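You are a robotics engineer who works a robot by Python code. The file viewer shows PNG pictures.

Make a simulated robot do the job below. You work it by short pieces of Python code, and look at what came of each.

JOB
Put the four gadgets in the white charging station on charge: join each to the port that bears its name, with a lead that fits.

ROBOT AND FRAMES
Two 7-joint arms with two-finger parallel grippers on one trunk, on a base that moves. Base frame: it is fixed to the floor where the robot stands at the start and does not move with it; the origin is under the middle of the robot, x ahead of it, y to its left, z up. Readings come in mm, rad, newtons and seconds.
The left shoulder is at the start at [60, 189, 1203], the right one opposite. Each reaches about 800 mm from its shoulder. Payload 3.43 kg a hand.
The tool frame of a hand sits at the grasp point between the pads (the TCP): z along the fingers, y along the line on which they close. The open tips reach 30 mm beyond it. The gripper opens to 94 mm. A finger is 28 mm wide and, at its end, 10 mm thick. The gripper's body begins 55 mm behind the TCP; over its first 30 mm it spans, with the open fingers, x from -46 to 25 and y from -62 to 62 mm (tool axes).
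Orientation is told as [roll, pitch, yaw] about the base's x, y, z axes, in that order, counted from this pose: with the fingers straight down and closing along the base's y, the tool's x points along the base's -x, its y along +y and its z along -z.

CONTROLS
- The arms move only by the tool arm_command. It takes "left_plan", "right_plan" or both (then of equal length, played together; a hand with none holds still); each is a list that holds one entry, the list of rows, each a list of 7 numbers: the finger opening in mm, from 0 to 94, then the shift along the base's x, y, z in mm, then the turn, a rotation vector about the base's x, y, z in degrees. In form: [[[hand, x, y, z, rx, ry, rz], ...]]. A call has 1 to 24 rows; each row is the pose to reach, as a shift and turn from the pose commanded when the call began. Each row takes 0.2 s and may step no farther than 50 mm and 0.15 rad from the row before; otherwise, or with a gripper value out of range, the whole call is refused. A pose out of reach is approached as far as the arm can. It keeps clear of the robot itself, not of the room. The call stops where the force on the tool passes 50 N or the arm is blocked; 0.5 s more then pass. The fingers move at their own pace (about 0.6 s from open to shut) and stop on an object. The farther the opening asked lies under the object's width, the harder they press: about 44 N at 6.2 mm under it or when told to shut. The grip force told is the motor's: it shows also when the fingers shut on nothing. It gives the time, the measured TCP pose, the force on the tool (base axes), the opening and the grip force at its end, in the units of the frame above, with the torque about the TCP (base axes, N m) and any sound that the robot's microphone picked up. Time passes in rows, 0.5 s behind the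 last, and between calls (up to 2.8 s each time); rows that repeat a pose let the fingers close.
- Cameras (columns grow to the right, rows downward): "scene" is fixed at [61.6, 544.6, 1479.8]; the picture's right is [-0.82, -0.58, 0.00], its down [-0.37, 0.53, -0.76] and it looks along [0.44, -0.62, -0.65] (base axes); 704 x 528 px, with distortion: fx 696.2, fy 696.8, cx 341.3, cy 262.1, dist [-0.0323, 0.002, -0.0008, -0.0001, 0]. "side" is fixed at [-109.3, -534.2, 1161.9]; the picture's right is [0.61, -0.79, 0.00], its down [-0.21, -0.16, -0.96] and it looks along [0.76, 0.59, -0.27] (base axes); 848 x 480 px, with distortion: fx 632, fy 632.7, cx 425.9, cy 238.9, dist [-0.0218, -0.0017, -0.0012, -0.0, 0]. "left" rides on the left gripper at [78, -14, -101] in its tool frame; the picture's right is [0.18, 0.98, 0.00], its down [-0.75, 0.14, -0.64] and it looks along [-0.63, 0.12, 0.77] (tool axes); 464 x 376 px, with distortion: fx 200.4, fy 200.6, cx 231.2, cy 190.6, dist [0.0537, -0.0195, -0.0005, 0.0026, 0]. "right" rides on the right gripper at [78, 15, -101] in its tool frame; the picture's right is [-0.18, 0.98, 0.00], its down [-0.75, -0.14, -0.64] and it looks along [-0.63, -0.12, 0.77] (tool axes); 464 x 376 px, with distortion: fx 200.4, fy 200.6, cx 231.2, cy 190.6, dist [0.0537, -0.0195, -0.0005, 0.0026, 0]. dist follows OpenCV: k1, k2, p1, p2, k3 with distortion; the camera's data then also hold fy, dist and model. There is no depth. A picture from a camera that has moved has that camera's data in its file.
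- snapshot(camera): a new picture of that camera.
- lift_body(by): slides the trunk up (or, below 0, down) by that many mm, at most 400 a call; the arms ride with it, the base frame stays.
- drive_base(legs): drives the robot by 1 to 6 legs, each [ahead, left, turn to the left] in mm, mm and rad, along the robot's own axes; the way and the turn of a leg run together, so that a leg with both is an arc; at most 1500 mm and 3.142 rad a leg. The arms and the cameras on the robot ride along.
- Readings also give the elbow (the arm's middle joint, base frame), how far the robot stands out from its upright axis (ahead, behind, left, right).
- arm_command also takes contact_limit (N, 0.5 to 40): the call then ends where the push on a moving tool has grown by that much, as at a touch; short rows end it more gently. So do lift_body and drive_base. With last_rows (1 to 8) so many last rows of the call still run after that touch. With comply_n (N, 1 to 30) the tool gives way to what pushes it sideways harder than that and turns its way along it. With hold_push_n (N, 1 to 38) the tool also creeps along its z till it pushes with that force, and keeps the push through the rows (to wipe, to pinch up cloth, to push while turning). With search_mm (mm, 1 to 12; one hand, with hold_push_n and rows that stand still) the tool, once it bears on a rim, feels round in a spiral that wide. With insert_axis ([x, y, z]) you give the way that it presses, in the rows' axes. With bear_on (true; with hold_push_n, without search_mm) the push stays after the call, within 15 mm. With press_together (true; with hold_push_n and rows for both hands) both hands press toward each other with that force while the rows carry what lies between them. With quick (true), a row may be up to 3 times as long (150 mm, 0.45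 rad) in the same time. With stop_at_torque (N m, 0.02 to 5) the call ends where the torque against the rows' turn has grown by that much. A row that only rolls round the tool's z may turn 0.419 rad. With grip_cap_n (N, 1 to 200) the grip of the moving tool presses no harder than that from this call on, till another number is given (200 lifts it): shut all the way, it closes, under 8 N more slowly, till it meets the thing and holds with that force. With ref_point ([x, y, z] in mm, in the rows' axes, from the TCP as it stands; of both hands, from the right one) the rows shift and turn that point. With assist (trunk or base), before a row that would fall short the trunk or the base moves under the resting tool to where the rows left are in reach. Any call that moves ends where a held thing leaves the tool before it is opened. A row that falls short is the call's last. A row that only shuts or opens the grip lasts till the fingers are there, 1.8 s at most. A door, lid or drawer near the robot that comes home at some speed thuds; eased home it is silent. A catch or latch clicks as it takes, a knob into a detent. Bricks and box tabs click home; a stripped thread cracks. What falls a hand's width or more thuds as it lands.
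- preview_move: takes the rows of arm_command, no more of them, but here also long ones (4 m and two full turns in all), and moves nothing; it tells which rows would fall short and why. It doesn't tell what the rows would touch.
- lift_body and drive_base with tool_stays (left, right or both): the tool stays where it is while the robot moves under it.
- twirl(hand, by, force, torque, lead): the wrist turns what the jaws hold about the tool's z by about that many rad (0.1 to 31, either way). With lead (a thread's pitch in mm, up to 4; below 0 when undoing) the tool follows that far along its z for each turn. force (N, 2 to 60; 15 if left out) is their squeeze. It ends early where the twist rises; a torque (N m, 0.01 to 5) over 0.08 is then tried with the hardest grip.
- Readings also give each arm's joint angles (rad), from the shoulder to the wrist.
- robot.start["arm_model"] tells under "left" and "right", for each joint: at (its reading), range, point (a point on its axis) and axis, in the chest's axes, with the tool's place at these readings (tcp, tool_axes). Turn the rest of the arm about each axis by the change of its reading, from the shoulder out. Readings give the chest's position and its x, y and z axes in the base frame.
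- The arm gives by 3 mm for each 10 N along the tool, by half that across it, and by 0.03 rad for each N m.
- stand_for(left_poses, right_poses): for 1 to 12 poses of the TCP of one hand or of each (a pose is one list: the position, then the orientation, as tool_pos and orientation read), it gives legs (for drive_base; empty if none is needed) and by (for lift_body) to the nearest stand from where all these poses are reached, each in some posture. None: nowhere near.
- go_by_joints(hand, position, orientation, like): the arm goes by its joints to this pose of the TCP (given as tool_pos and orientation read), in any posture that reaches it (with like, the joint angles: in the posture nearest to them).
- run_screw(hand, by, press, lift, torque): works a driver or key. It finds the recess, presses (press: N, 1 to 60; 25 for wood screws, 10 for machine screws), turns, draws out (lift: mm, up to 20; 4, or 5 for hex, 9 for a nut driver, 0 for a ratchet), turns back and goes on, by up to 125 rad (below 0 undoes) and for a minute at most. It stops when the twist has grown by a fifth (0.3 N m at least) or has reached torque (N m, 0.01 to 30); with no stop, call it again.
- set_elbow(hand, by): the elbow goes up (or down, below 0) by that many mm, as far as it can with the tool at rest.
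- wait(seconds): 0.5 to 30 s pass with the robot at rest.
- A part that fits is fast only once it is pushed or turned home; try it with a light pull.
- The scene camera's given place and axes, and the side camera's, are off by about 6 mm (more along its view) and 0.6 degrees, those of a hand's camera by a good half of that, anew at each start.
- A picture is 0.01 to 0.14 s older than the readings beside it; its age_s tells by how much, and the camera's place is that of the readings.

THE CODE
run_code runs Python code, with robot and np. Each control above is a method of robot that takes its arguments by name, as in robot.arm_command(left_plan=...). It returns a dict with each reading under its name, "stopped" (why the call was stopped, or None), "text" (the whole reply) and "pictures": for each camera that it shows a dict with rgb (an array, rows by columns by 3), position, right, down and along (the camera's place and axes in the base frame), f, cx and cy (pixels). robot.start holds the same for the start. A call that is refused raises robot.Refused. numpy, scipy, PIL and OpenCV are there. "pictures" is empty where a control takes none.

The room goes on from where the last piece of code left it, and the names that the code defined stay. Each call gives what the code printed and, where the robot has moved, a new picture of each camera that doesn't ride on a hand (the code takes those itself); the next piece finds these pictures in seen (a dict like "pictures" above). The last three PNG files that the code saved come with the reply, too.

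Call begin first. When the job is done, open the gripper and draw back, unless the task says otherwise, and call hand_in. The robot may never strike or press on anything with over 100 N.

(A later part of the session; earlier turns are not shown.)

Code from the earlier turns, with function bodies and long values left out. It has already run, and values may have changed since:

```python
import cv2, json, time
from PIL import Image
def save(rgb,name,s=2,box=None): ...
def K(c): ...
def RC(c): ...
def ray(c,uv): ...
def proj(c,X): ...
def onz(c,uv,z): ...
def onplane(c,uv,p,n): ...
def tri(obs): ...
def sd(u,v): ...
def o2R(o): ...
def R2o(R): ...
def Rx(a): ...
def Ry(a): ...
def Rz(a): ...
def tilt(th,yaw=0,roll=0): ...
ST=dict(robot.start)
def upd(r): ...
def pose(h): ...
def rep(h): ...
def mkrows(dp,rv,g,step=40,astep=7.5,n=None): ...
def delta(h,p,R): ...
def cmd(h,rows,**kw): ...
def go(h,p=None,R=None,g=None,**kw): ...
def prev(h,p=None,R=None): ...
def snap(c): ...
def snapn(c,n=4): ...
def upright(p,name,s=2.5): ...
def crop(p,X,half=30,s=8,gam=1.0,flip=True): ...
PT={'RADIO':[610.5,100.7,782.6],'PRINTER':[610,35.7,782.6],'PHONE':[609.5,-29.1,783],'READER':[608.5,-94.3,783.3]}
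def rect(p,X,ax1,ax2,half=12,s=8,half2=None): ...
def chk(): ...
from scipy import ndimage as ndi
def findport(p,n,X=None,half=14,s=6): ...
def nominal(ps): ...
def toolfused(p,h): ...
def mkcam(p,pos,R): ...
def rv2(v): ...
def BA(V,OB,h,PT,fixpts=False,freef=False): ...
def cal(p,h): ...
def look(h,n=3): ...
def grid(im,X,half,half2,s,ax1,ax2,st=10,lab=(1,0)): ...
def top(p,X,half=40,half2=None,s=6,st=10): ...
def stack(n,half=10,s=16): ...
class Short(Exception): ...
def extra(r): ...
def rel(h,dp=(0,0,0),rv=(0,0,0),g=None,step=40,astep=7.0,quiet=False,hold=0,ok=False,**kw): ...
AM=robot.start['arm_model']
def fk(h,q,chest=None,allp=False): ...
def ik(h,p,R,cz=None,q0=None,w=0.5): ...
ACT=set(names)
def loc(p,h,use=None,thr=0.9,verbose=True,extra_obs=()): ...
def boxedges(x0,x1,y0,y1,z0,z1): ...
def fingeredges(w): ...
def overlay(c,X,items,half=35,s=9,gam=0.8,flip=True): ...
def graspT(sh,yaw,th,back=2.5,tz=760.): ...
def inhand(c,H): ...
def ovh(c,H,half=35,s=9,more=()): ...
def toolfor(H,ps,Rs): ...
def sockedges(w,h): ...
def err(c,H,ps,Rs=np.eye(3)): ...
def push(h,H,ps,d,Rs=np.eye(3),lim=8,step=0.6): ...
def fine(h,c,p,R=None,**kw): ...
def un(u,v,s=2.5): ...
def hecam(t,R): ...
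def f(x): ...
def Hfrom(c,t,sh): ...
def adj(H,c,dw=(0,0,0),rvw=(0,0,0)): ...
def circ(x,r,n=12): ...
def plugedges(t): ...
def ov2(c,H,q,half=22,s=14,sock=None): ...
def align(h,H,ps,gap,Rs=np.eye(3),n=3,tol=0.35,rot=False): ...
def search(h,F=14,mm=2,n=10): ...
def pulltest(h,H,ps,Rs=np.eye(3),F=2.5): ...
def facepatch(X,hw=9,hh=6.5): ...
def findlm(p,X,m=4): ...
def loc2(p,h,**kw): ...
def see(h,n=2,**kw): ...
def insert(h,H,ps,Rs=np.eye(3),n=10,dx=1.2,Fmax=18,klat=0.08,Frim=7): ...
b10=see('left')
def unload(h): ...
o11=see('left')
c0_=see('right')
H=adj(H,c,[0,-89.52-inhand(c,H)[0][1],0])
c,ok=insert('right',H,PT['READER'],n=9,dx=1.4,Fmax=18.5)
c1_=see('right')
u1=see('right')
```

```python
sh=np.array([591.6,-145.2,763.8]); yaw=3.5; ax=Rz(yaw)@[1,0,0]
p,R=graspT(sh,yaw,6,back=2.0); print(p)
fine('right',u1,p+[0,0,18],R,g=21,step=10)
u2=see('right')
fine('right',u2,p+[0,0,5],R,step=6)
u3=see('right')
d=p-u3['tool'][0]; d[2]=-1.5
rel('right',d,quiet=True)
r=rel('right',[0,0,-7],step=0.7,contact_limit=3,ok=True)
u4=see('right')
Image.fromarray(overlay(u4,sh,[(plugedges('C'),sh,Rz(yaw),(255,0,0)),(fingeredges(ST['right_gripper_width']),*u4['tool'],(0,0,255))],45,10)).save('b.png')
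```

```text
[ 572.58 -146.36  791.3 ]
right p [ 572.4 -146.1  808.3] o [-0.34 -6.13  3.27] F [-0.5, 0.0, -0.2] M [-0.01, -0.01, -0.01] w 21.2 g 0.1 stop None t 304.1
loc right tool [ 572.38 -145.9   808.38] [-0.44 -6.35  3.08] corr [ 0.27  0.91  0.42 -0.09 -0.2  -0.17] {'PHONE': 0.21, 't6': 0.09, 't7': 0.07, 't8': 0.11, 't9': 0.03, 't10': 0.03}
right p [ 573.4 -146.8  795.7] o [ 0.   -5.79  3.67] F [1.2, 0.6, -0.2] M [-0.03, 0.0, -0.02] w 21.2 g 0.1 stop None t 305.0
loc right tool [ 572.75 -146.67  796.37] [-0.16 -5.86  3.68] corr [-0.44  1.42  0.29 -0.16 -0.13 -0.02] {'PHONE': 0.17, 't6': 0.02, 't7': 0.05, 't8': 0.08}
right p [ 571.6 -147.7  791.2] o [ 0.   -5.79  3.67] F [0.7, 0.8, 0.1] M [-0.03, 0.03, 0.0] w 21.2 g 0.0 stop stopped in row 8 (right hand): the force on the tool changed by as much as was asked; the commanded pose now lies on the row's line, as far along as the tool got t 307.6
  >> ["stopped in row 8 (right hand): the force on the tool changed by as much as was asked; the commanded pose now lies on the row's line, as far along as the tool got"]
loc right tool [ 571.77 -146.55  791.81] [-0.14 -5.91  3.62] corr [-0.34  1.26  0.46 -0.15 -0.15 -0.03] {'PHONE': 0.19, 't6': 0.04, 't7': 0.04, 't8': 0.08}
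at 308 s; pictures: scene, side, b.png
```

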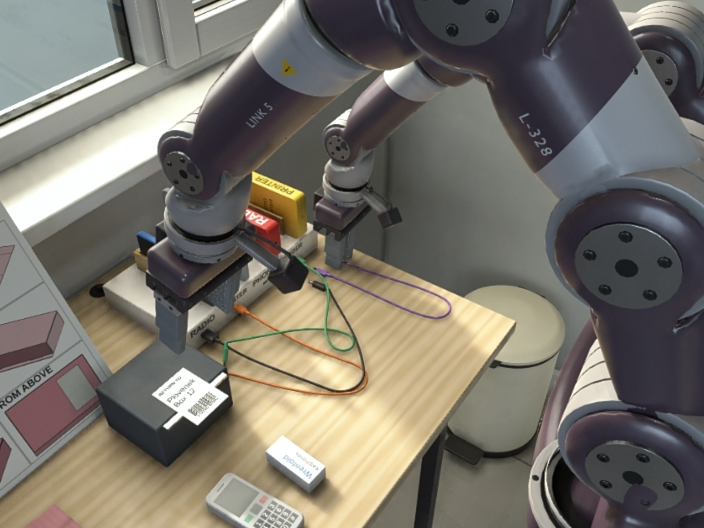

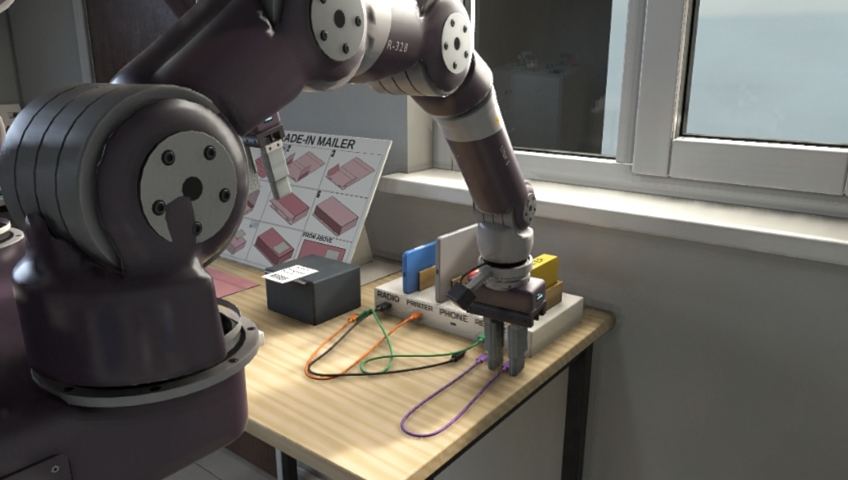

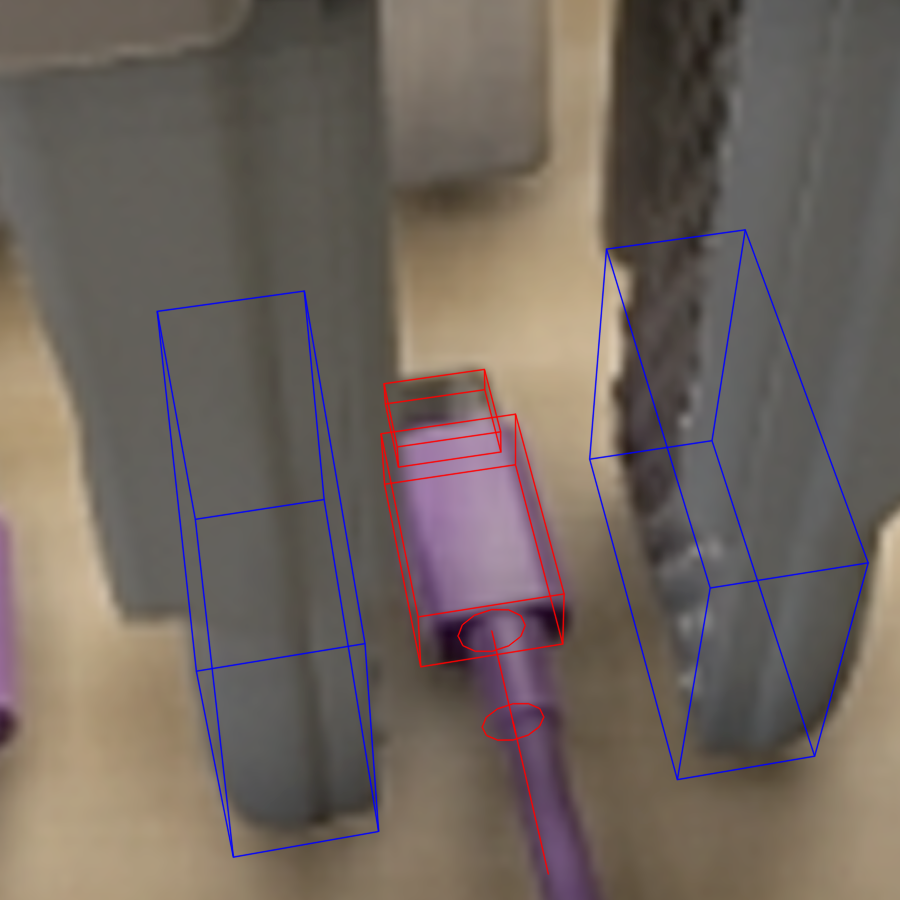

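```python
rel('right',[0.3,0.5,0.2],g=15,quiet=True)
rel('right',g=0,hold=2)
u5=see('right')
H=Hfrom(u5,'C',sh); print(H)
rel('right',[-3,0,35],step=8)
u6=see('right')
Image.fromarray(np.hstack([ovh(u5,H,30,11),ovh(u6,H,30,11)])).save('b.png')
p,R=toolfor(H,PT['PHONE']-[7+15,0,0],np.eye(3)); print(p)
go('right',[575,-23,828],R,step=10)
go('right',p,R,step=8)
u7=see('right'); err(u7,H,PT['PHONE'])
go('left',[500,150,920],tilt(22,-40),g=94)
r=prev('left',[538,85,842],tilt(35,-75))
```

```text
right p [ 573.4 -147.1  791.3] o [ 0.29 -6.02  4.07] F [0.8, -0.4, 0.3] M [0.02, -0.02, 0.01] w 8.6 g 43.4 stop None t 309.1
loc right tool [ 572.73 -146.92  791.81] [ 0.1  -6.15  4.17] corr [-0.88  1.3   0.63 -0.14 -0.12  0.03] {'PHONE': 0.23, 't6': 0.03, 't7': 0.07, 't8': 0.07}
{'t': 'C', 'p': array([-15.83,   0.  ,  29.88]), 'R': array([[-0.99,  0.  , -0.11],
       [ 0.  ,  1.  ,  0.  ],
       [ 0.11,  0.  , -0.99]])}
right p [ 570.6 -148.6  827.5] o [ 0.29 -6.02  4.07] F [-0.9, -0.1, -0.3] M [0.0, -0.02, 0.0] w 8.6 g 43.9 stop None t 310.6
loc right tool [ 568.73 -147.19  827.53] [ 0.3  -6.16  4.14] corr [-0.72  1.18 -0.04  0.02 -0.13  0.  ] {'PHONE': 0.16, 't6': 0.04, 't7': 0.05, 't8': 0.05, 't9': 0.02, 't10': 0.04, 't11': 0.04}
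[583.61 -23.3  807.77]
right p [575.1 -22.3 827.3] o [-0.23 -5.73  0.17] F [-0.1, 0.4, 0.8] M [0.02, 0.0, 0.0] w 8.6 g 43.9 stop None t 313.6
right p [583.8 -23.3 808. ] o [-0.06 -6.7  -0.4 ] F [0.2, 0.2, 0.3] M [-0.02, -0.02, -0.01] w 8.6 g 44.1 stop None t 314.8
loc right tool [583.17 -21.44 807.45] [-0.02 -6.63 -0.28] corr [-0.94  2.25 -0.62  0.09  0.04  0.05] {'phone': 0.01, 't3': 0.02, 't4': 0.04, 't5': 0.05}
tip-socket [-15.21   1.73  -0.11] rot [-0.02 -0.48 -0.28]
left p [500.9 151.1 918.5] o [  0.   -21.94 -40.05] F [-0.3, 0.0, 0.2] M [0.01, -0.03, 0.03] w 94.3 g 0.0 stop None t 317.0
every row is in reach
at 317 s; pictures: scene, side, b.png
```

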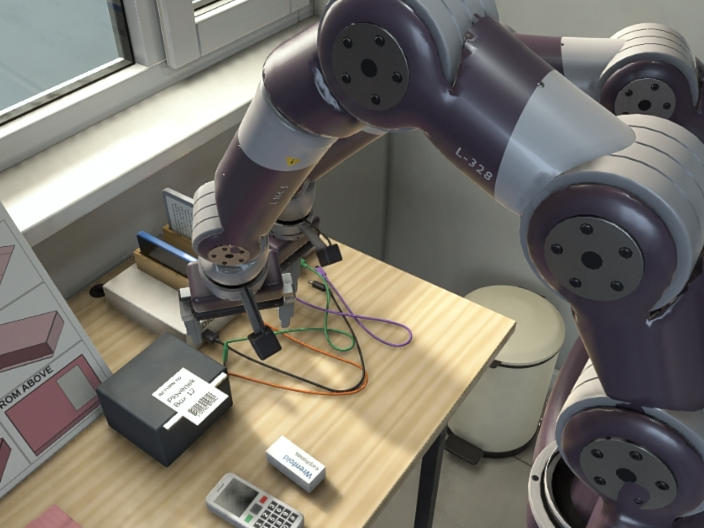

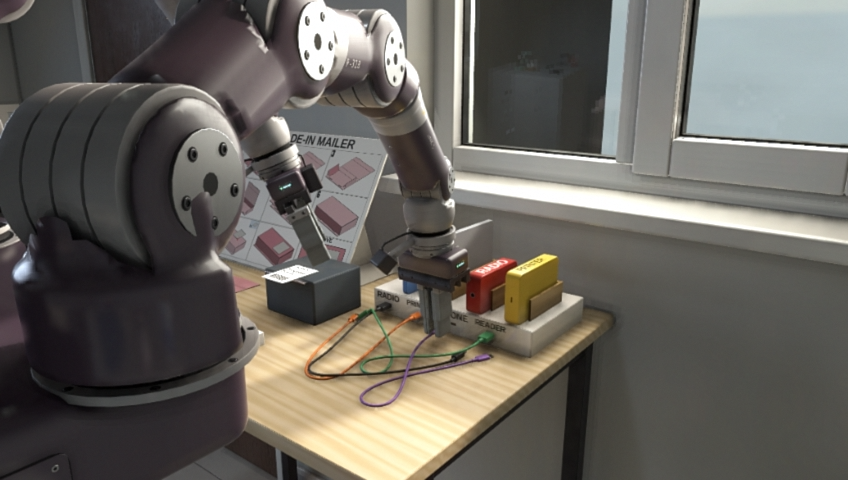

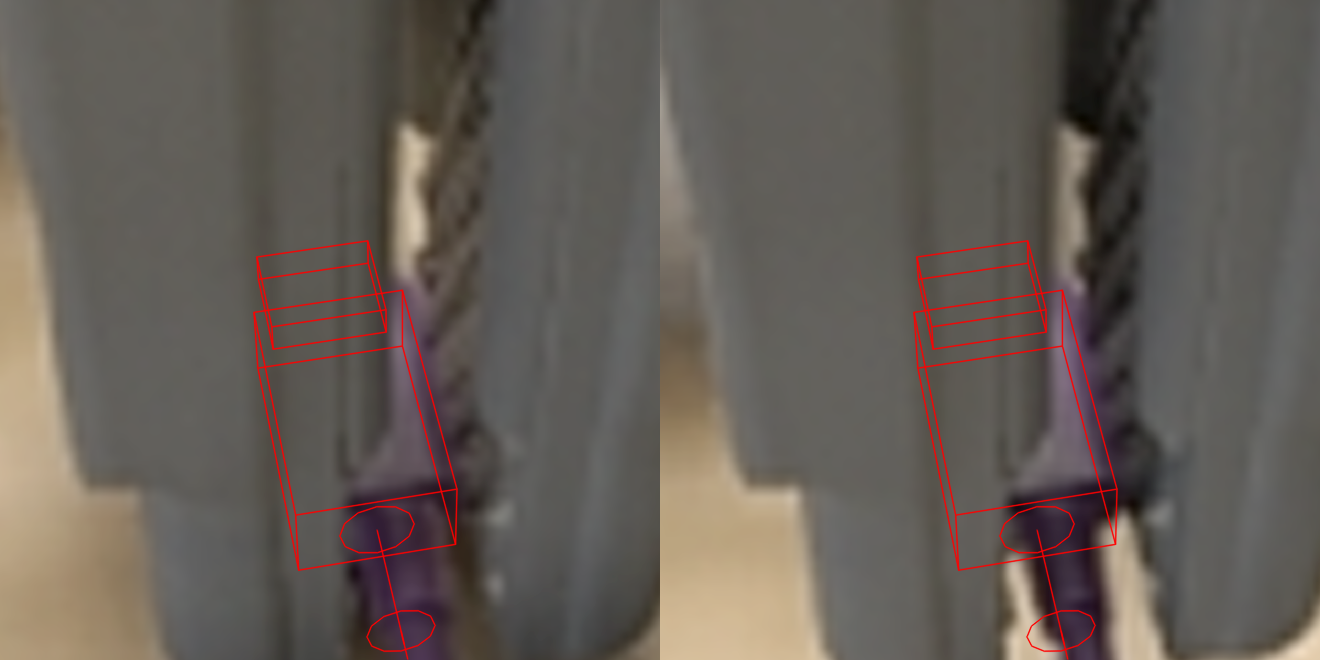

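```python
go('left',[525,95,885],tilt(32,-68),step=20)
go('left',[540,82,845],tilt(35,-77),step=15)
q1=see('left',4); u7=see('right')
H1=adj(H,u7,[0,-1.3,1.3])
Image.fromarray(ov2(u7,H1,q1,24,15,(sockedges(9.8,3.8),PT['PHONE'],np.eye(3),(0,255,0)))).save('a.png')
upright(q1,'b.png')
```

```text
left p [525.6  94.5 885.2] o [ -0.23 -31.86 -68.18] F [-0.4, -0.6, 0.8] M [-0.01, 0.0, -0.02] w 94.3 g 0.0 stop None t 318.5
left p [539.2  79.6 845.1] o [ -0.06 -35.29 -76.38] F [0.1, 0.2, -0.3] M [0.01, -0.03, -0.02] w 94.3 g 0.1 stop None t 319.5
loc left tool [539.56  79.48 844.89] [  0.02 -35.38 -76.3 ] corr [ 0.52 -0.47 -0.36 -0.06 -0.06  0.12] {'PHONE': 0.04, 'reader': 0.02, 't5': 0.02}
loc right tool [582.95 -20.55 807.69] [-0.06 -6.59 -0.39] corr [ 0.47  1.85 -0.21  0.04 -0.    0.02] {'phone': 0.02, 't3': 0.02, 't4': 0.04, 't5': 0.03}
at 319 s; pictures: scene, side, a.png, b.png
```

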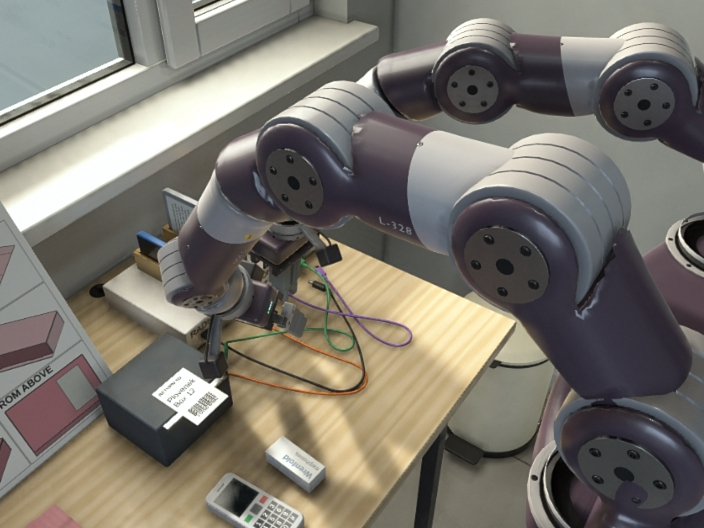

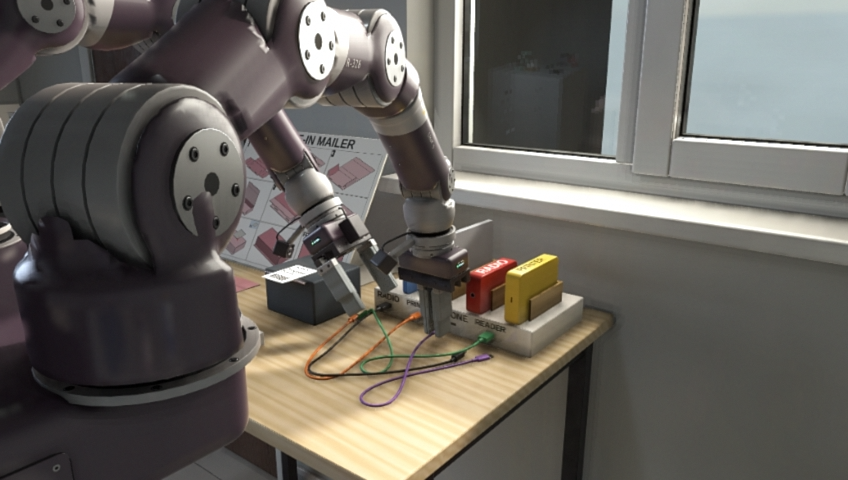

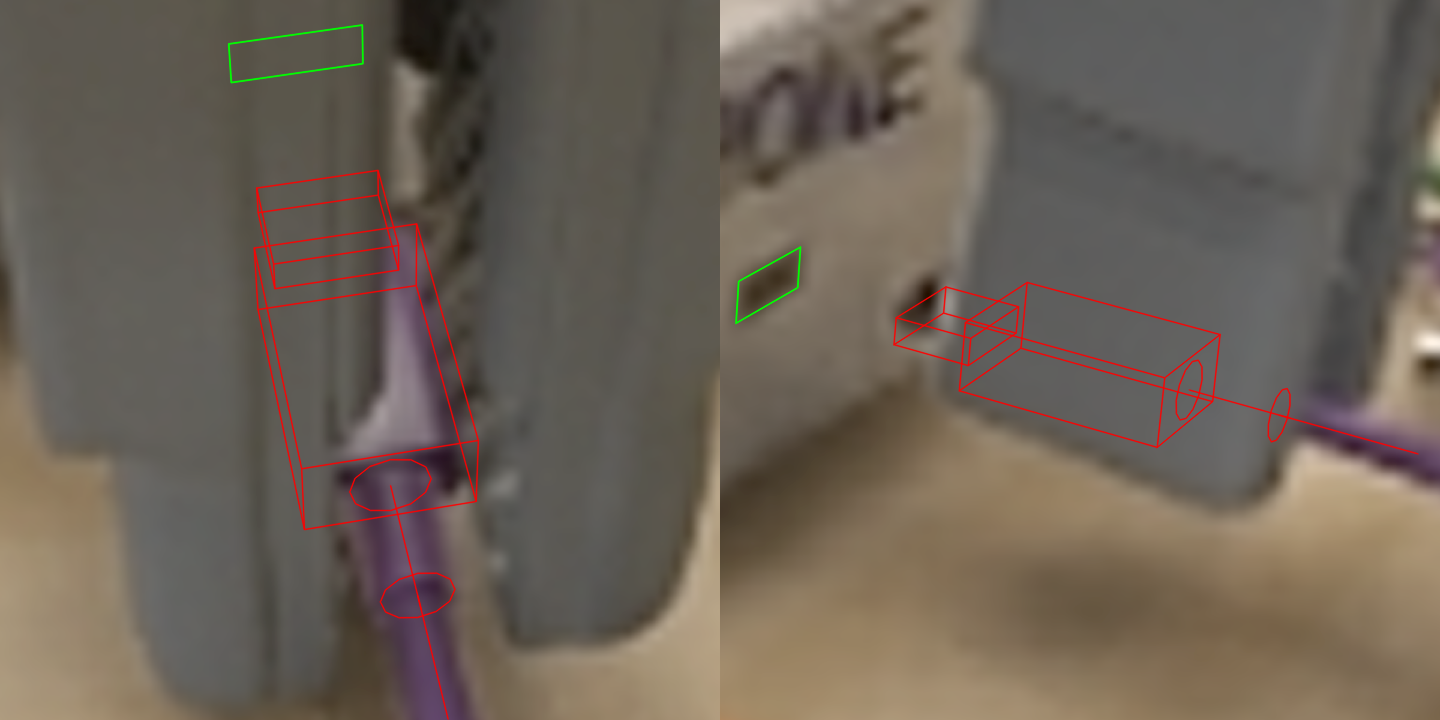

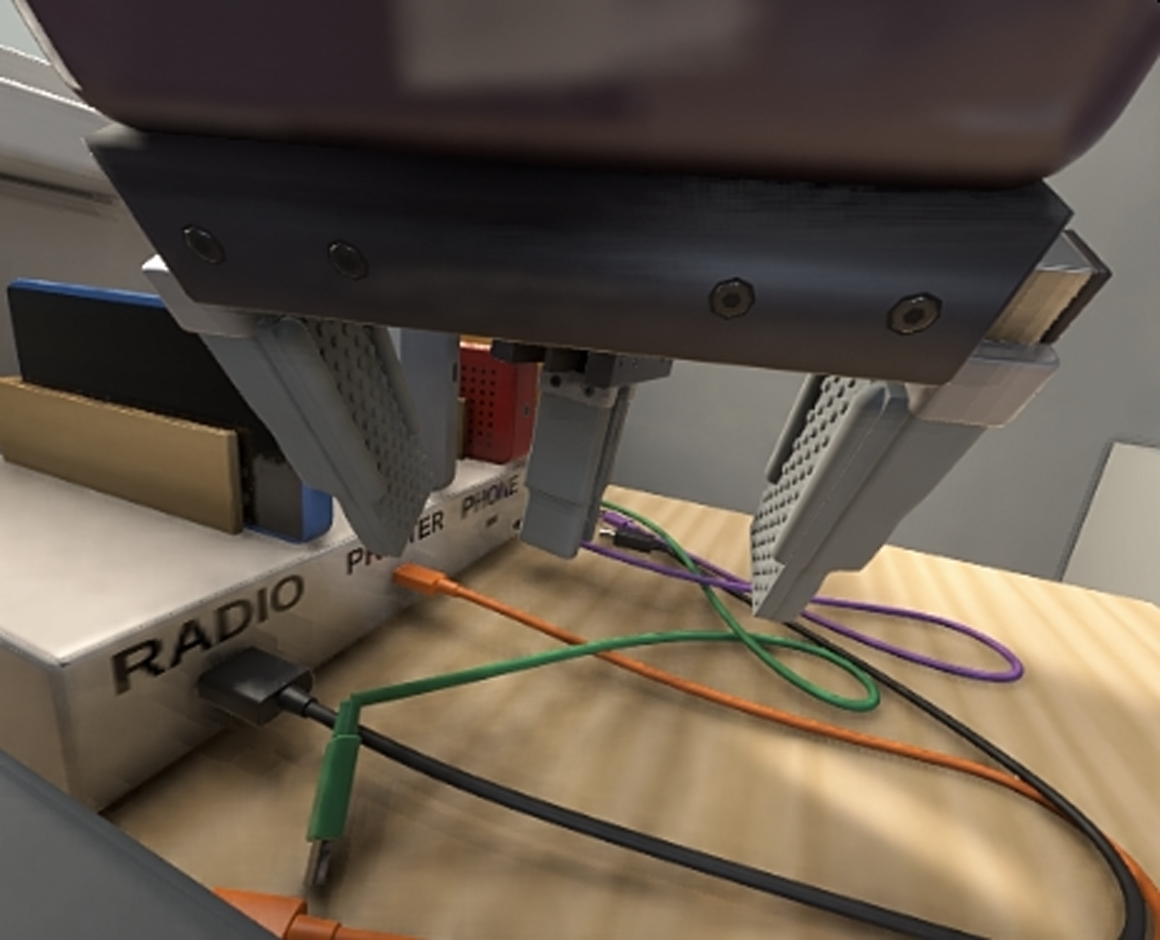

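```python
H=adj(H1,u7,[0,0,0.55],[0,-1.3,0])
rel('right',[0,0,0],[0,0.4,0.3],quiet=True)
c=align('right',H,PT['PHONE'],3)
rel('right',[1.0,0,0],quiet=True)
c,ok=insert('right',H,PT['PHONE'],n=14,dx=1.2,Frim=9)
if ok: c,_=insert('right',H,PT['PHONE'],n=6,dx=1.2,Fmax=18.5)
q1=see('left',4)
Image.fromarray(ov2(c,H,q1,24,15,(sockedges(9.8,3.8),PT['PHONE'],np.eye(3),(0,255,0)))).save('a.png')
```

```text
tip-socket [-15.27   1.25   2.  ] rot [ 0.08 -0.99  0.13]
tip-socket [-3.47  0.48 -0.63] rot [ 0.   -0.9   0.07]
tip-socket [-2.65 -0.49 -0.41] rot [ 0.06 -0.94  0.12]
tip-socket [-2.8  0.1  0.6] rot [ 0.02 -0.99  0.09]
F [ 0.3 -0.4  0.6] M [-0.03, 0.0, -0.02] tip-socket [-1.12 -0.42  1.38] rot [ 0.04 -0.99  0.07]
F [-1.4 -0.2  0.6] M [-0.01, 0.02, 0.02] tip-socket [-0.02 -0.13  1.45] rot [ 0.02 -0.91  0.1 ]
F [-1.3  1.2 -0.1] M [-0.01, 0.06, -0.02] tip-socket [-0.01 -0.08  1.32] rot [-0.05 -0.91  0.02]
F [-3.9  0.2 -0.4] M [0.02, 0.07, 0.02] tip-socket [ 0.16 -0.47  0.94] rot [ 0.  -0.7  0.1]
F [-4.8 -0.2 -0.6] M [-0.01, 0.15, 0.04] tip-socket [ 0.74 -0.47  0.11] rot [-0.09 -0.51  0.04]
F [-6.8  1.3  0.1] M [0.01, 0.19, 0.0] tip-socket [ 0.95 -0.47  0.08] rot [-0.02 -0.3   0.1 ]
F [-12.3   1.6   1. ] M [0.05, 0.28, 0.03] tip-socket [ 1.11 -0.49  0.06] rot [-0.01 -0.06  0.12]
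F [-12.1   1.7   1.3] M [0.04, 0.27, 0.02] tip-socket [ 2.42 -0.41  0.15] rot [-0.01 -0.07  0.17]
F [-13.5   0.5   3.5] M [0.01, 0.32, -0.04] tip-socket [ 2.91 -0.38  0.08] rot [-0.06 -0.04  0.12]
F [-16.6   0.8   2. ] M [0.01, 0.41, 0.01] tip-socket [ 3.5  -0.36  0.13] rot [-0.04  0.24  0.13]
F [-16.6   0.4   2.3] M [0.02, 0.41, 0.03] tip-socket [ 3.59 -0.35  0.1 ] rot [-0.07  0.21  0.1 ]
  >> ['heard: snap']
F [-14.   -0.9   1. ] M [0.01, 0.37, 0.01] tip-socket [ 6.16 -0.26  0.03] rot [-0.16  0.24  0.05]
F [-13.8  -0.5   0.9] M [0.03, 0.26, 0.0] tip-socket [ 7.01 -0.24  0.01] rot [-0.13 -0.03  0.08]
F [-17.4  -0.1   2.5] M [0.05, 0.38, 0.04] tip-socket [ 7.08 -0.25  0.02] rot [-0.16  0.27  0.1 ]
F [-20.5  -0.4   2.9] M [0.01, 0.31, 0.03] tip-socket [ 7.12 -0.25  0.03] rot [-0.13  0.27  0.13]
loc left tool [538.24  79.67 846.08] [  0.47 -35.16 -76.78] corr [ 0.38  0.04  0.49 -0.02 -0.07  0.02] {'t5': 0.01}
at 342 s; pictures: scene, side, a.png
```

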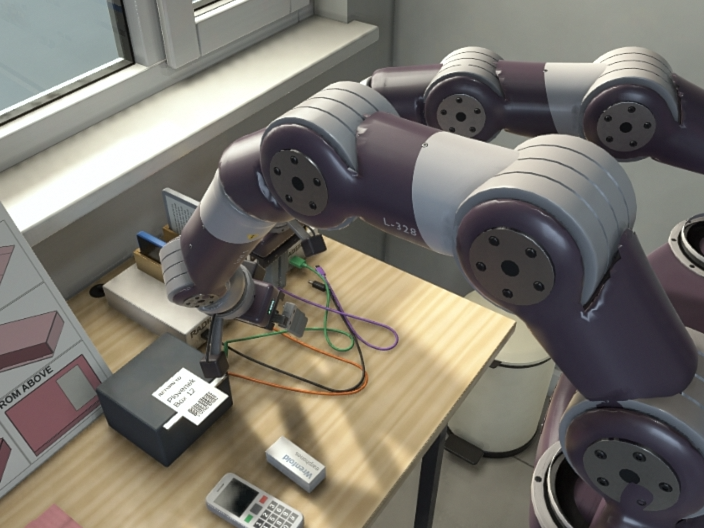

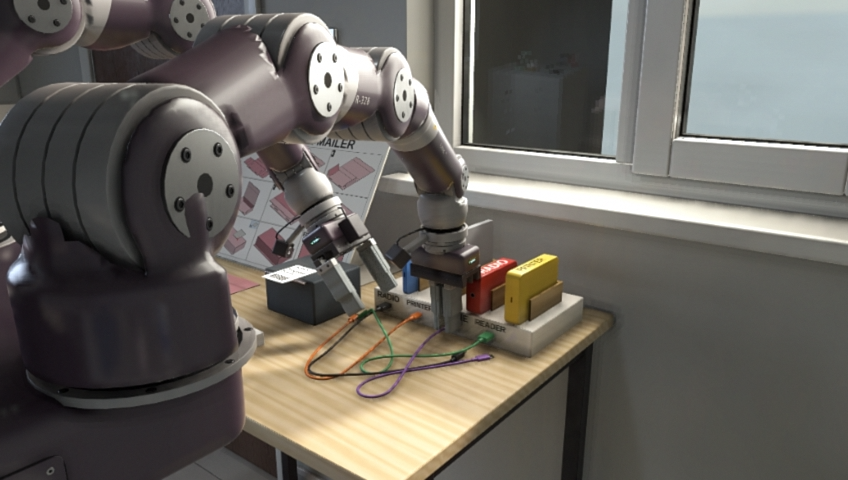

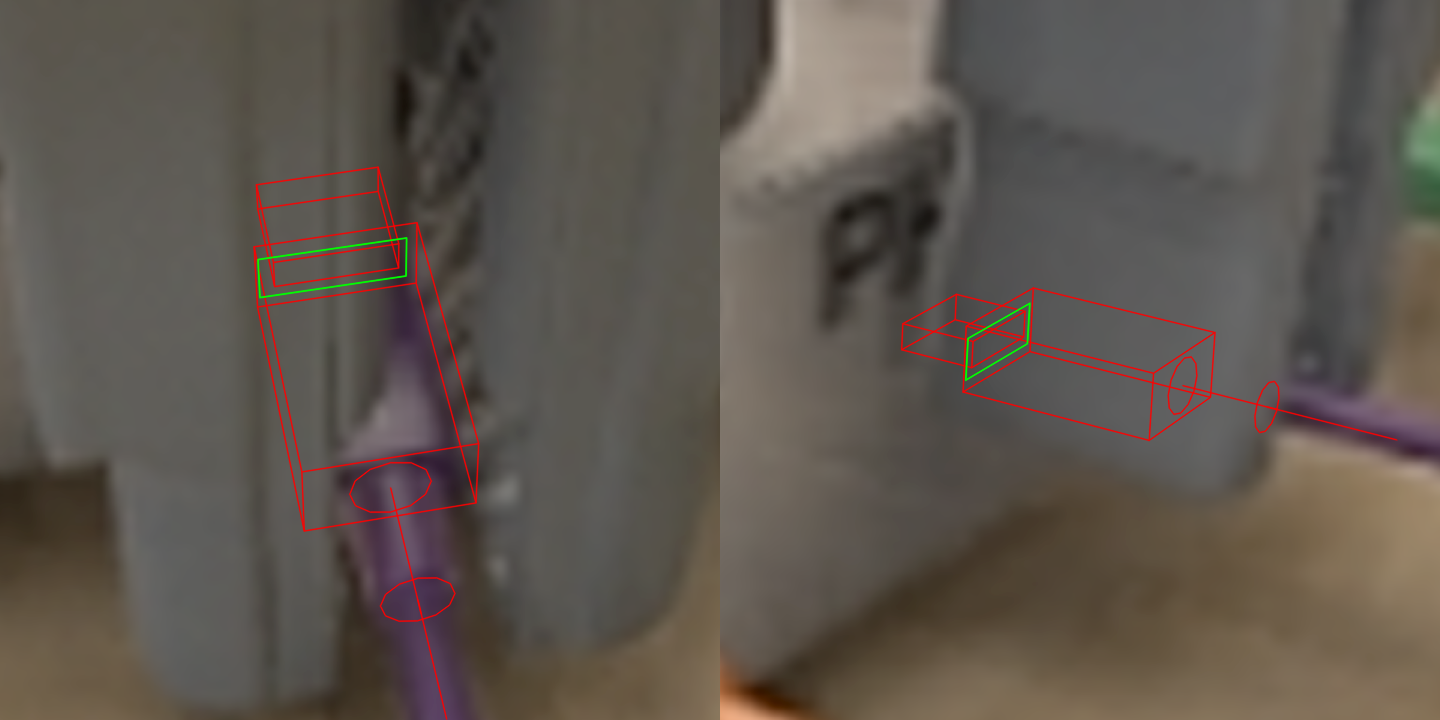

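```python
unload('right')
rel('right',g=22,hold=2)
u9=see('right')
rel('right',[-3,0,30],step=6)
ACT.discard('PHONE')
go('left',[520,110,900],tilt(28,-60))
go('left',[480,230,1000],tilt(15,-10))
go('right',[520,-20,900],tilt(5),g=94)
w1=see('right')
go('right',[480,-10,960],tilt(-5))
w2=see('right')
upright(w1,'b.png'); upright(w2,'c.png')
Image.fromarray(overlay(u9,PT['PHONE']-[10,0,0],[(plugedges('C'),PT['PHONE'],np.eye(3),(255,0,0))],26,9)).save('a.png')
```

```text
right p [605.4 -23.2 806.5] o [-0.06 -5.56  0.17] F [-2.1, -0.6, -1.5] M [0.0, 0.07, -0.02] w 8.6 g 43.8 stop None t 346.6
right p [605.4 -23.1 807.9] o [ 0.29 -6.02  0.  ] F [-0.2, -0.1, 0.6] M [0.01, 0.02, 0.03] w 21.9 g 0.0 stop None t 347.6
loc right tool [606.96 -21.99 807.12] [ 0.27 -5.88  0.07] corr [ 1.02  1.8  -0.76  0.04  0.08  0.05] {'phone': 0.02, 't3': 0.02, 't4': 0.03, 't5': 0.02, 't11': 0.01}
right p [602.1 -23.2 837.7] o [ 0.29 -6.02  0.  ] F [0.3, -0.1, 0.9] M [0.01, 0.0, 0.05] w 21.9 g 0.1 stop None t 349.2
left p [519.8 110.3 900.9] o [  0.06 -28.07 -59.82] F [-0.2, 0.7, 0.6] M [-0.06, 0.0, 0.0] w 94.3 g 0.2 stop None t 350.2
left p [481.4 229.7 999.1] o [ -0.23 -15.07 -10.26] F [0.0, 0.1, 0.2] M [-0.02, 0.0, 0.02] w 94.3 g 0.1 stop None t 352.4
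right p [521.1 -19.7 900.3] o [-0.11 -5.33  0.17] F [0.1, -0.5, 0.1] M [-0.02, 0.01, 0.01] w 93.7 g 0.2 stop None t 353.5
loc right tool [520.66 -18.95 901.09] [-0.06 -5.43  0.24] corr [-0.62  1.14  0.2   0.02 -0.1   0.13] {'printer': 0.05, 'reader': 0.07, 'radio': 0.14, 't10': 0.06}
right p [486.8  -9.2 956.1] o [-0.4  4.3  0. ] F [-0.1, 0.1, -0.8] M [0.0, -0.01, 0.02] w 93.7 g 0.1 stop None t 354.4
  >> ['right hand out of reach, approached as far as the arm can: row 2 (row 2: joint 6 at its end (1 is at the shoulder); short by 6.0 mm and 0.017 rad)']
Traceback (most recent call last):
  File "code59", line 11, in <module>
    go('right',[480,-10,960],tilt(-5))
    ~~^^^^^^^^^^^^^^^^^^^^^^^^^^^^^^^^
  File "code3", line 42, in go
    dp,rv=delta(h,p,R); return rel(h,dp,rv,g,**kw)
                               ~~~^^^^^^^^^^^^^^^^
  File "code19", line 17, in rel
    if bad and not ok: raise Short(str(r['stopped'])+str(ex))
                       ^^^^^^^^^^^^^^^^^^^^^^^^^^^^^^^^^^^^^^
Short: None['right hand out of reach, approached as far as the arm can: row 2 (row 2: joint 6 at its end (1 is at the shoulder); short by 6.0 mm and 0.017 rad)']
at 354 s; pictures: scene, side
```

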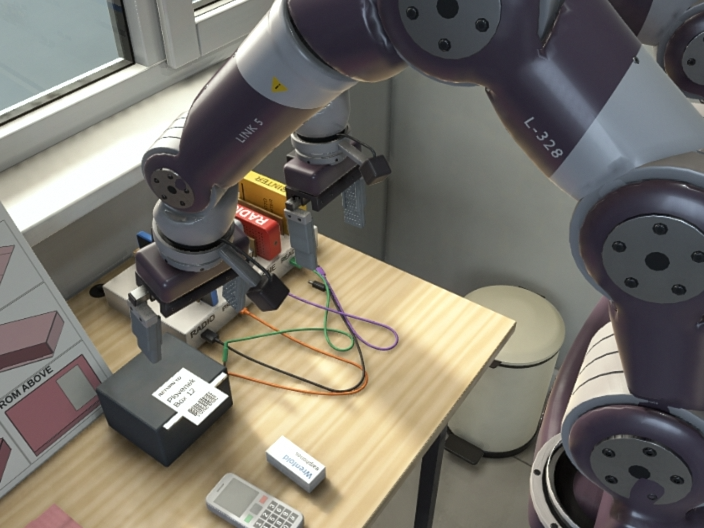

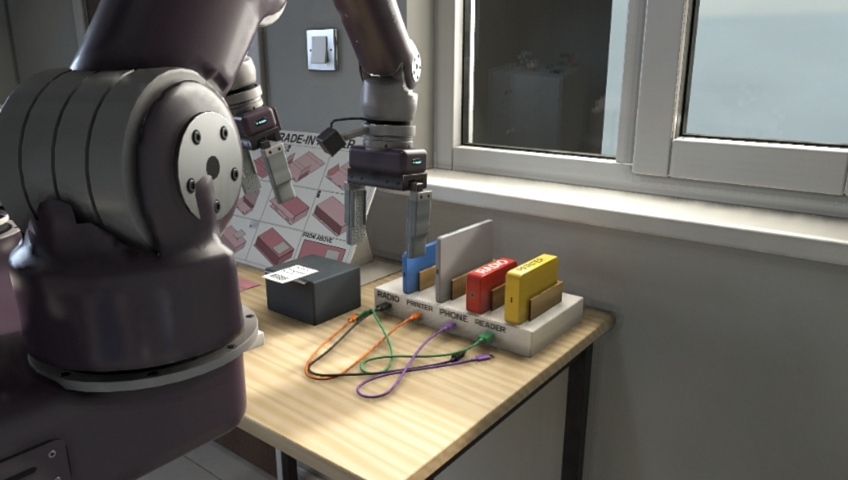

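```python
w2=see('right')
upright(w1,'b.png')
Image.fromarray(top(w2,[510,0,765],170,130,4,20)).save('c.png')
Image.fromarray(overlay(u9,PT['PHONE']-[10,0,0],[(plugedges('C'),PT['PHONE'],np.eye(3),(255,0,0))],26,9)).save('a.png')
```

```text
loc right tool [485.5   -7.3  957.34] [-0.21  4.17  0.03] corr [-0.71  2.16  0.52  0.16 -0.1  -0.03] {'printer': 0.03, 'phone': 0.07, 'reader': 0.14, 'radio': 0.05}
at 354 s; pictures: b.png, c.png, a.png
```

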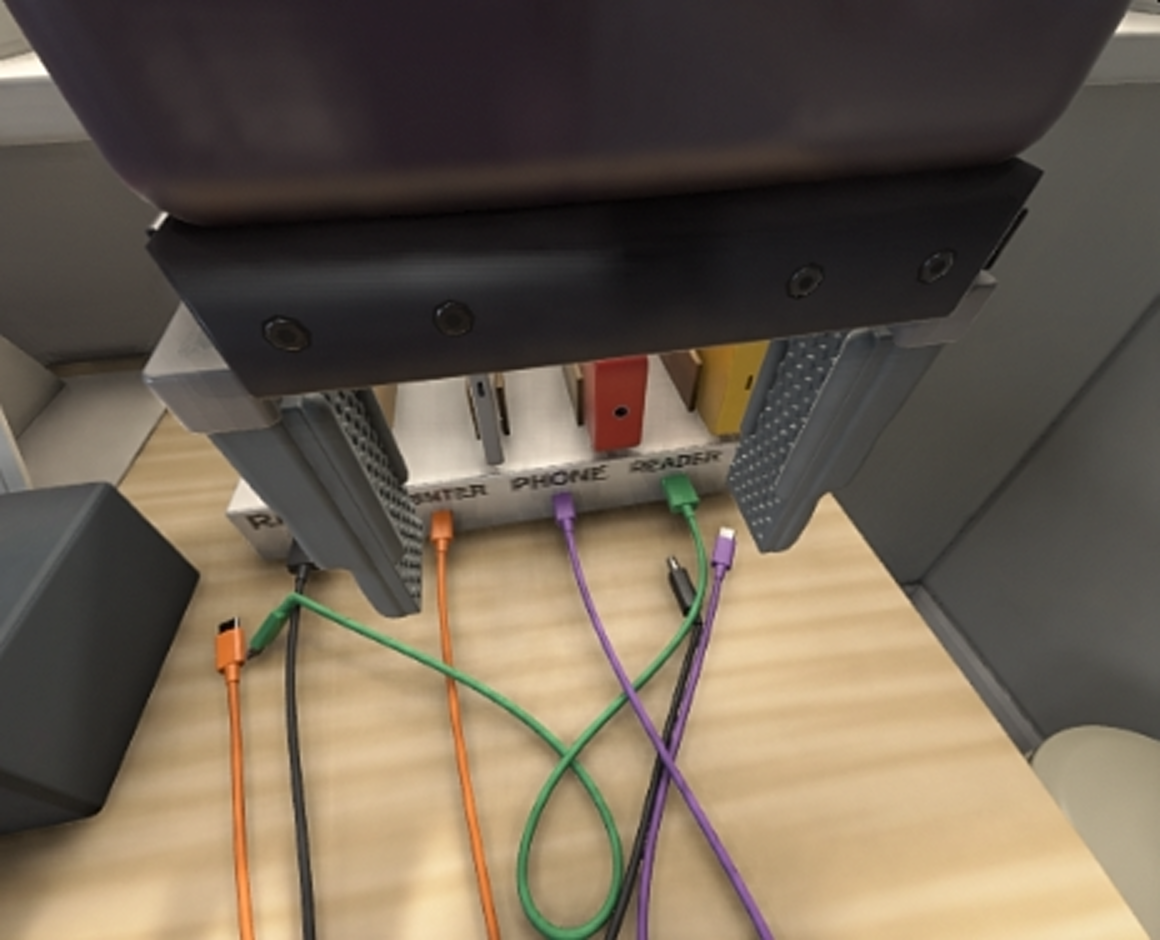

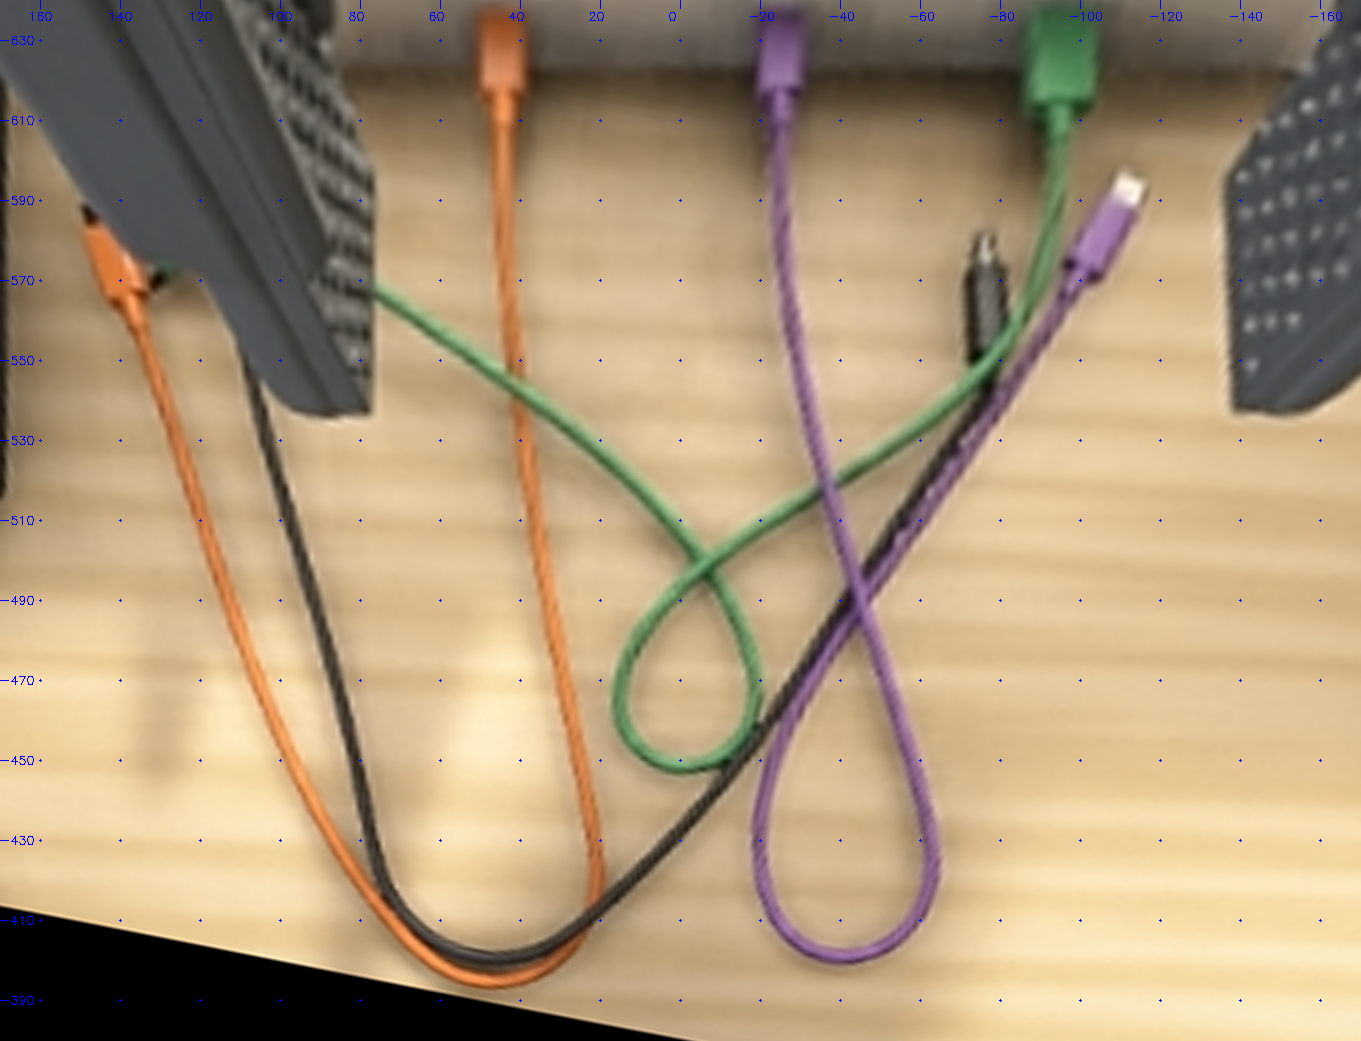

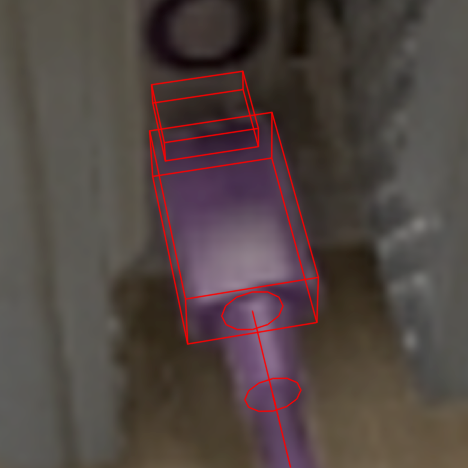

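```python
def cmask(rgb,col):
    a=rgb.astype(np.float32); r,g,b=a[...,0],a[...,1],a[...,2]; s=r+g+b+30
    if col=='green': m=(g-r)/s*8+0.25
    if col=='purple': m=(b-g)/s*8+0.45
    if col=='orange': m=((r-g)/s-0.10)*8
    if col=='black': m=(95-r)/40
    return np.clip(m,0,1)
def ridge(p,col):
    m=cmask(p['rgb'],col); return cv2.GaussianBlur(m,(0,0),1.2)
def samp(M,uv): 
    uv=np.atleast_2d(uv); return ndi.map_coordinates(M,[uv[:,1],uv[:,0]],order=1,mode='constant')
def trace(p0,Xs,others,col,zr=(760,810)):
    M0=ridge(p0,col); Ms=[ridge(p,col) for p in others]; out=[]
    for X in Xs:
        uv=proj(p0,X); g=np.mgrid[-3:3.1:0.25,-3:3.1:0.25].reshape(2,-1).T
        uv=uv+g[np.argmax(samp(M0,uv+g)-0.02*np.linalg.norm(g,axis=1))]
        zs=np.arange(zr[0],zr[1],0.25); Ps=np.array([onz(p0,uv,z) for z in zs])
        sc=np.array([samp(M,proj(p,Ps)) for M,p in zip(Ms,others)]); i=sc.sum(0).argmax()
        out.append(Ps[i]); print(Ps[i],sc[:,i])
    return np.array(out)
cab=trace(w2,[[567,75,765],[556,58,765],[545,43,765],[532,27,765],[520,13,765],[508,0,765]],[q1,b10,w1],'green')
def hangR(az,th=22):
    # tool orientation that holds a plug pointing straight down, tool heading az
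    return Rz(az)@Ry(90)@Rz(0)@tilt(th) if False else Rz(az)@np.array([[np.sin(np.radians(th)),0,np.cos(np.radians(th))],[0,-1,0],[np.cos(np.radians(th)),0,-np.sin(np.radians(th))]]).T.T
Rh=hangR(65); print(Rh,np.linalg.det(Rh),Rh@tilt(22).T@[1,0,0])
for az in (30,50,70,90,110):
    print(az,*ik('right',np.array([490,-10,870]),hangR(az),q0=[-0.2,0.5,0.8,1.0,1.8,0.5,1.0]))
print(*ik('right',np.array([595,10,880]),tilt(22)))
```

```text
[558.07  69.6  779.5 ] [0.93 0.33 0.81]
[550.36  57.01 777.5 ] [0.93 0.15 0.82]
[542.61  45.97 776.  ] [0.87 0.19 0.84]
[529.38  26.49 772.75] [0.88 0.11 0.84]
[517.25  10.88 769.75] [0.85 0.12 0.87]
[507.37   0.78 767.5 ] [0.88 0.31 0.87]
[[ 0.16  0.91  0.39]
 [ 0.34 -0.42  0.84]
 [ 0.93  0.   -0.37]] 1.0000000000000002 [-0. -0. -1.]
30 [-0.3   0.14  1.66  1.06  2.86  0.91  0.09] 2.858722749712618
50 [-0.11  0.26  1.55  1.    2.24  0.96  0.28] 0.0037057630764394957
70 [-0.05  0.31  1.66  0.59  1.67  0.96  0.64] 24.559329915295653
90 [-0.06  1.18 -0.21  1.88  1.51  0.96  0.32] 69.90854547607448
110 [-0.09  1.19 -0.21  1.82  1.25  0.96  0.33] 108.806600718587
[-0.41  0.76  0.6   0.93 -0.31  0.52  0.65] 0.0011735883274770064
at 354 s; pictures: none, as the robot has not moved
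```

```python
rg=np.array(AM['right']['range'])
def marg(h,q): r_=np.array(AM[h]['range']); return np.minimum(q-r_[:,0],r_[:,1]-q)
def ikm(h,p,R,cz,q0):
    q,e=ik(h,np.array(p,float),R,cz,q0=q0); return q,e,marg(h,q).min()
for cz in (1100,1030,960):
  for th in (22,32):
    s_=''
    for az in (-15,0,15,30,45,60,75,90):
        q,e,m=ikm('right',[500,-20,890],hangR(az,th),cz,[-0.2,0.3,0.8,1.0,1.5 if az>20 else -1.5,0.5,1.0 if az>20 else -1.0])
        s_+=' | %d: %s'%(az,'X' if e>1 else '%.1f %.2f %.1f'%(q[4],q[5],q[6]))
    print(cz,th,s_)
    print('     final',[np.round(ikm('right',p,tilt(th),cz,None)[0],2).tolist() for p in ([595,10,880],[595,-122,865])])
print('neg branch')
for az in (0,15,30,45,60,75,90,120):
    print(az,*ikm('right',[500,-20,890],hangR(az,25),1100,[-0.2,0.3,0.8,1.0,-1.0,-0.8,-2.0]))
```

```text
1100 22  | -15: -1.9 0.96 -0.5 | 0: -2.5 0.96 -0.2 | 15: X | 30: 2.8 0.96 0.1 | 45: 2.4 0.96 0.2 | 60: X | 75: X | 90: X
     final [[-0.41, 0.75, 0.6, 0.94, -0.3, 0.53, 0.64], [-0.14, 0.63, 0.7, 1.08, -0.16, 0.35, 0.28]]
1100 32  | -15: -2.0 0.83 -0.4 | 0: -2.4 0.78 -0.2 | 15: -2.9 0.55 -0.1 | 30: 2.8 0.77 0.1 | 45: 2.3 0.78 0.3 | 60: 1.9 0.84 0.4 | 75: 1.5 0.96 0.5 | 90: X
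     final [[-0.44, 0.66, 0.68, 1.05, -0.78, 0.32, 1.13], [-0.16, 0.55, 0.78, 1.19, -0.91, 0.1, 1.04]]
1030 22  | -15: -1.9 0.96 -0.5 | 0: -2.4 0.92 -0.2 | 15: X | 30: 2.8 0.90 0.1 | 45: 2.3 0.92 0.3 | 60: 1.8 0.96 0.6 | 75: X | 90: X
     final [[-0.41, 0.62, 0.57, 0.95, -0.25, 0.66, 0.58], [-0.14, 0.48, 0.68, 1.11, -0.11, 0.49, 0.24]]
1030 32  | -15: -1.8 0.78 -0.6 | 0: -2.3 0.66 -0.4 | 15: -2.9 0.53 -0.2 | 30: 2.8 0.62 0.2 | 45: 2.2 0.68 0.4 | 60: 1.7 0.81 0.6 | 75: 1.5 0.96 0.5 | 90: X
     final [[-0.44, 0.52, 0.66, 1.08, -0.56, 0.43, 0.9], [-0.16, 0.39, 0.75, 1.24, -0.39, 0.22, 0.51]]
960 22  | -15: -1.9 0.92 -0.6 | 0: -2.3 0.78 -0.4 | 15: -2.9 0.63 -0.2 | 30: 2.8 0.72 0.2 | 45: 2.2 0.81 0.5 | 60: 1.8 0.95 0.7 | 75: X | 90: X
     final [[-0.41, 0.54, 0.52, 0.92, -0.21, 0.82, 0.52], [-0.14, 0.38, 0.62, 1.1, -0.09, 0.66, 0.2]]
960 32  | -15: -1.6 0.75 -0.9 | 0: -2.1 0.55 -0.7 | 15: -2.8 0.41 -0.2 | 30: 2.6 0.43 0.3 | 45: 2.0 0.58 0.7 | 60: 1.6 0.79 0.9 | 75: X | 90: X
     final [[-0.44, 0.42, 0.61, 1.07, -0.42, 0.58, 0.74], [-0.16, 0.28, 0.7, 1.24, -0.22, 0.38, 0.34]]
neg branch
0 [-0.58  1.12 -0.21  2.36  0.53 -1.26 -3.  ] 23.139029559621765 2.220446049250313e-15
15 [-0.32 -0.04  1.66  1.13 -0.07 -0.73 -3.  ] 37.529712706112925 3.9968028886505635e-15
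30 [-0.27 -0.01  1.65  1.12 -0.34 -0.76 -3.  ] 0.006712933308531091 4.440892098500626e-16
45 [-0.12  0.33  1.15  1.43 -0.76 -0.95 -2.96] 0.0005521169743916561 0.04088168924746638
60 [-0.02  0.41  1.1   1.29 -1.2  -0.98 -2.79] 0.00036569992002217675 0.20708319025979094
75 [ 0.03  0.54  1.02  1.13 -1.57 -1.08 -2.63] 0.00017340005194637595 0.3688209807933087
90 [ 0.04  0.7   0.9   0.95 -1.85 -1.23 -2.51] 0.0005685572098997808 0.4902577535328283
120 [-0.01  1.14  0.52  0.59 -2.22 -1.65 -2.39] 0.002869063980996104 0.356170183332819
at 354 s; pictures: none, as the robot has not moved
```

```python
go('right',[480,-20,950],tilt(10))
go('right',[470,-230,950],tilt(15,10))
go('left',[490,60,900],tilt(5,25),g=14)
gp=np.array([517,10.5,769.7]); R=tilt(3,50)
p=gp-R@[0,0,25]
go('left',p+[0,0,22],R,step=20)
k1=see('left')
E=[(cab[i],cab[i+1]) for i in range(len(cab)-1)]
Image.fromarray(overlay(k1,gp,[(E,np.zeros(3),np.eye(3),(255,0,0)),(fingeredges(14),p,R,(0,0,255))],70,7)).save('a.png')
print(ST['left_joint angles'])
```

```text
right p [479.3 -23.7 950. ] o [  0.46 -10.08  -0.11] F [0.1, 1.1, -0.6] M [-0.01, -0.01, -0.02] w 93.7 g 0.0 stop None t 355.3
right p [ 465.8 -231.1  948.9] o [ -0.34 -14.95  10.03] F [0.7, 0.1, 0.9] M [0.0, 0.01, 0.0] w 93.7 g 0.1 stop None t 357.1
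left p [488.6  58.6 899.5] o [ 0.29 -4.87 25.21] F [0.5, -0.1, 0.2] M [-0.01, -0.02, 0.0] w 14.3 g 0.2 stop None t 358.7
left p [518.5  11.8 818.7] o [-0.23 -3.04 49.56] F [-0.3, 0.2, 1.2] M [0.0, -0.03, -0.01] w 14.3 g 0.1 stop None t 360.9
loc left tool [520.08  10.8  818.79] [-0.19 -3.07 49.43] corr [ 0.54 -0.95  0.19  0.01 -0.04 -0.12] {'t6': 0.02, 't7': 0.03, 't8': 0.02}
[-0.389, 0.925, 0.38, 1.155, -0.082, 0.661, 1.319]
at 361 s; pictures: scene, side, a.png
```

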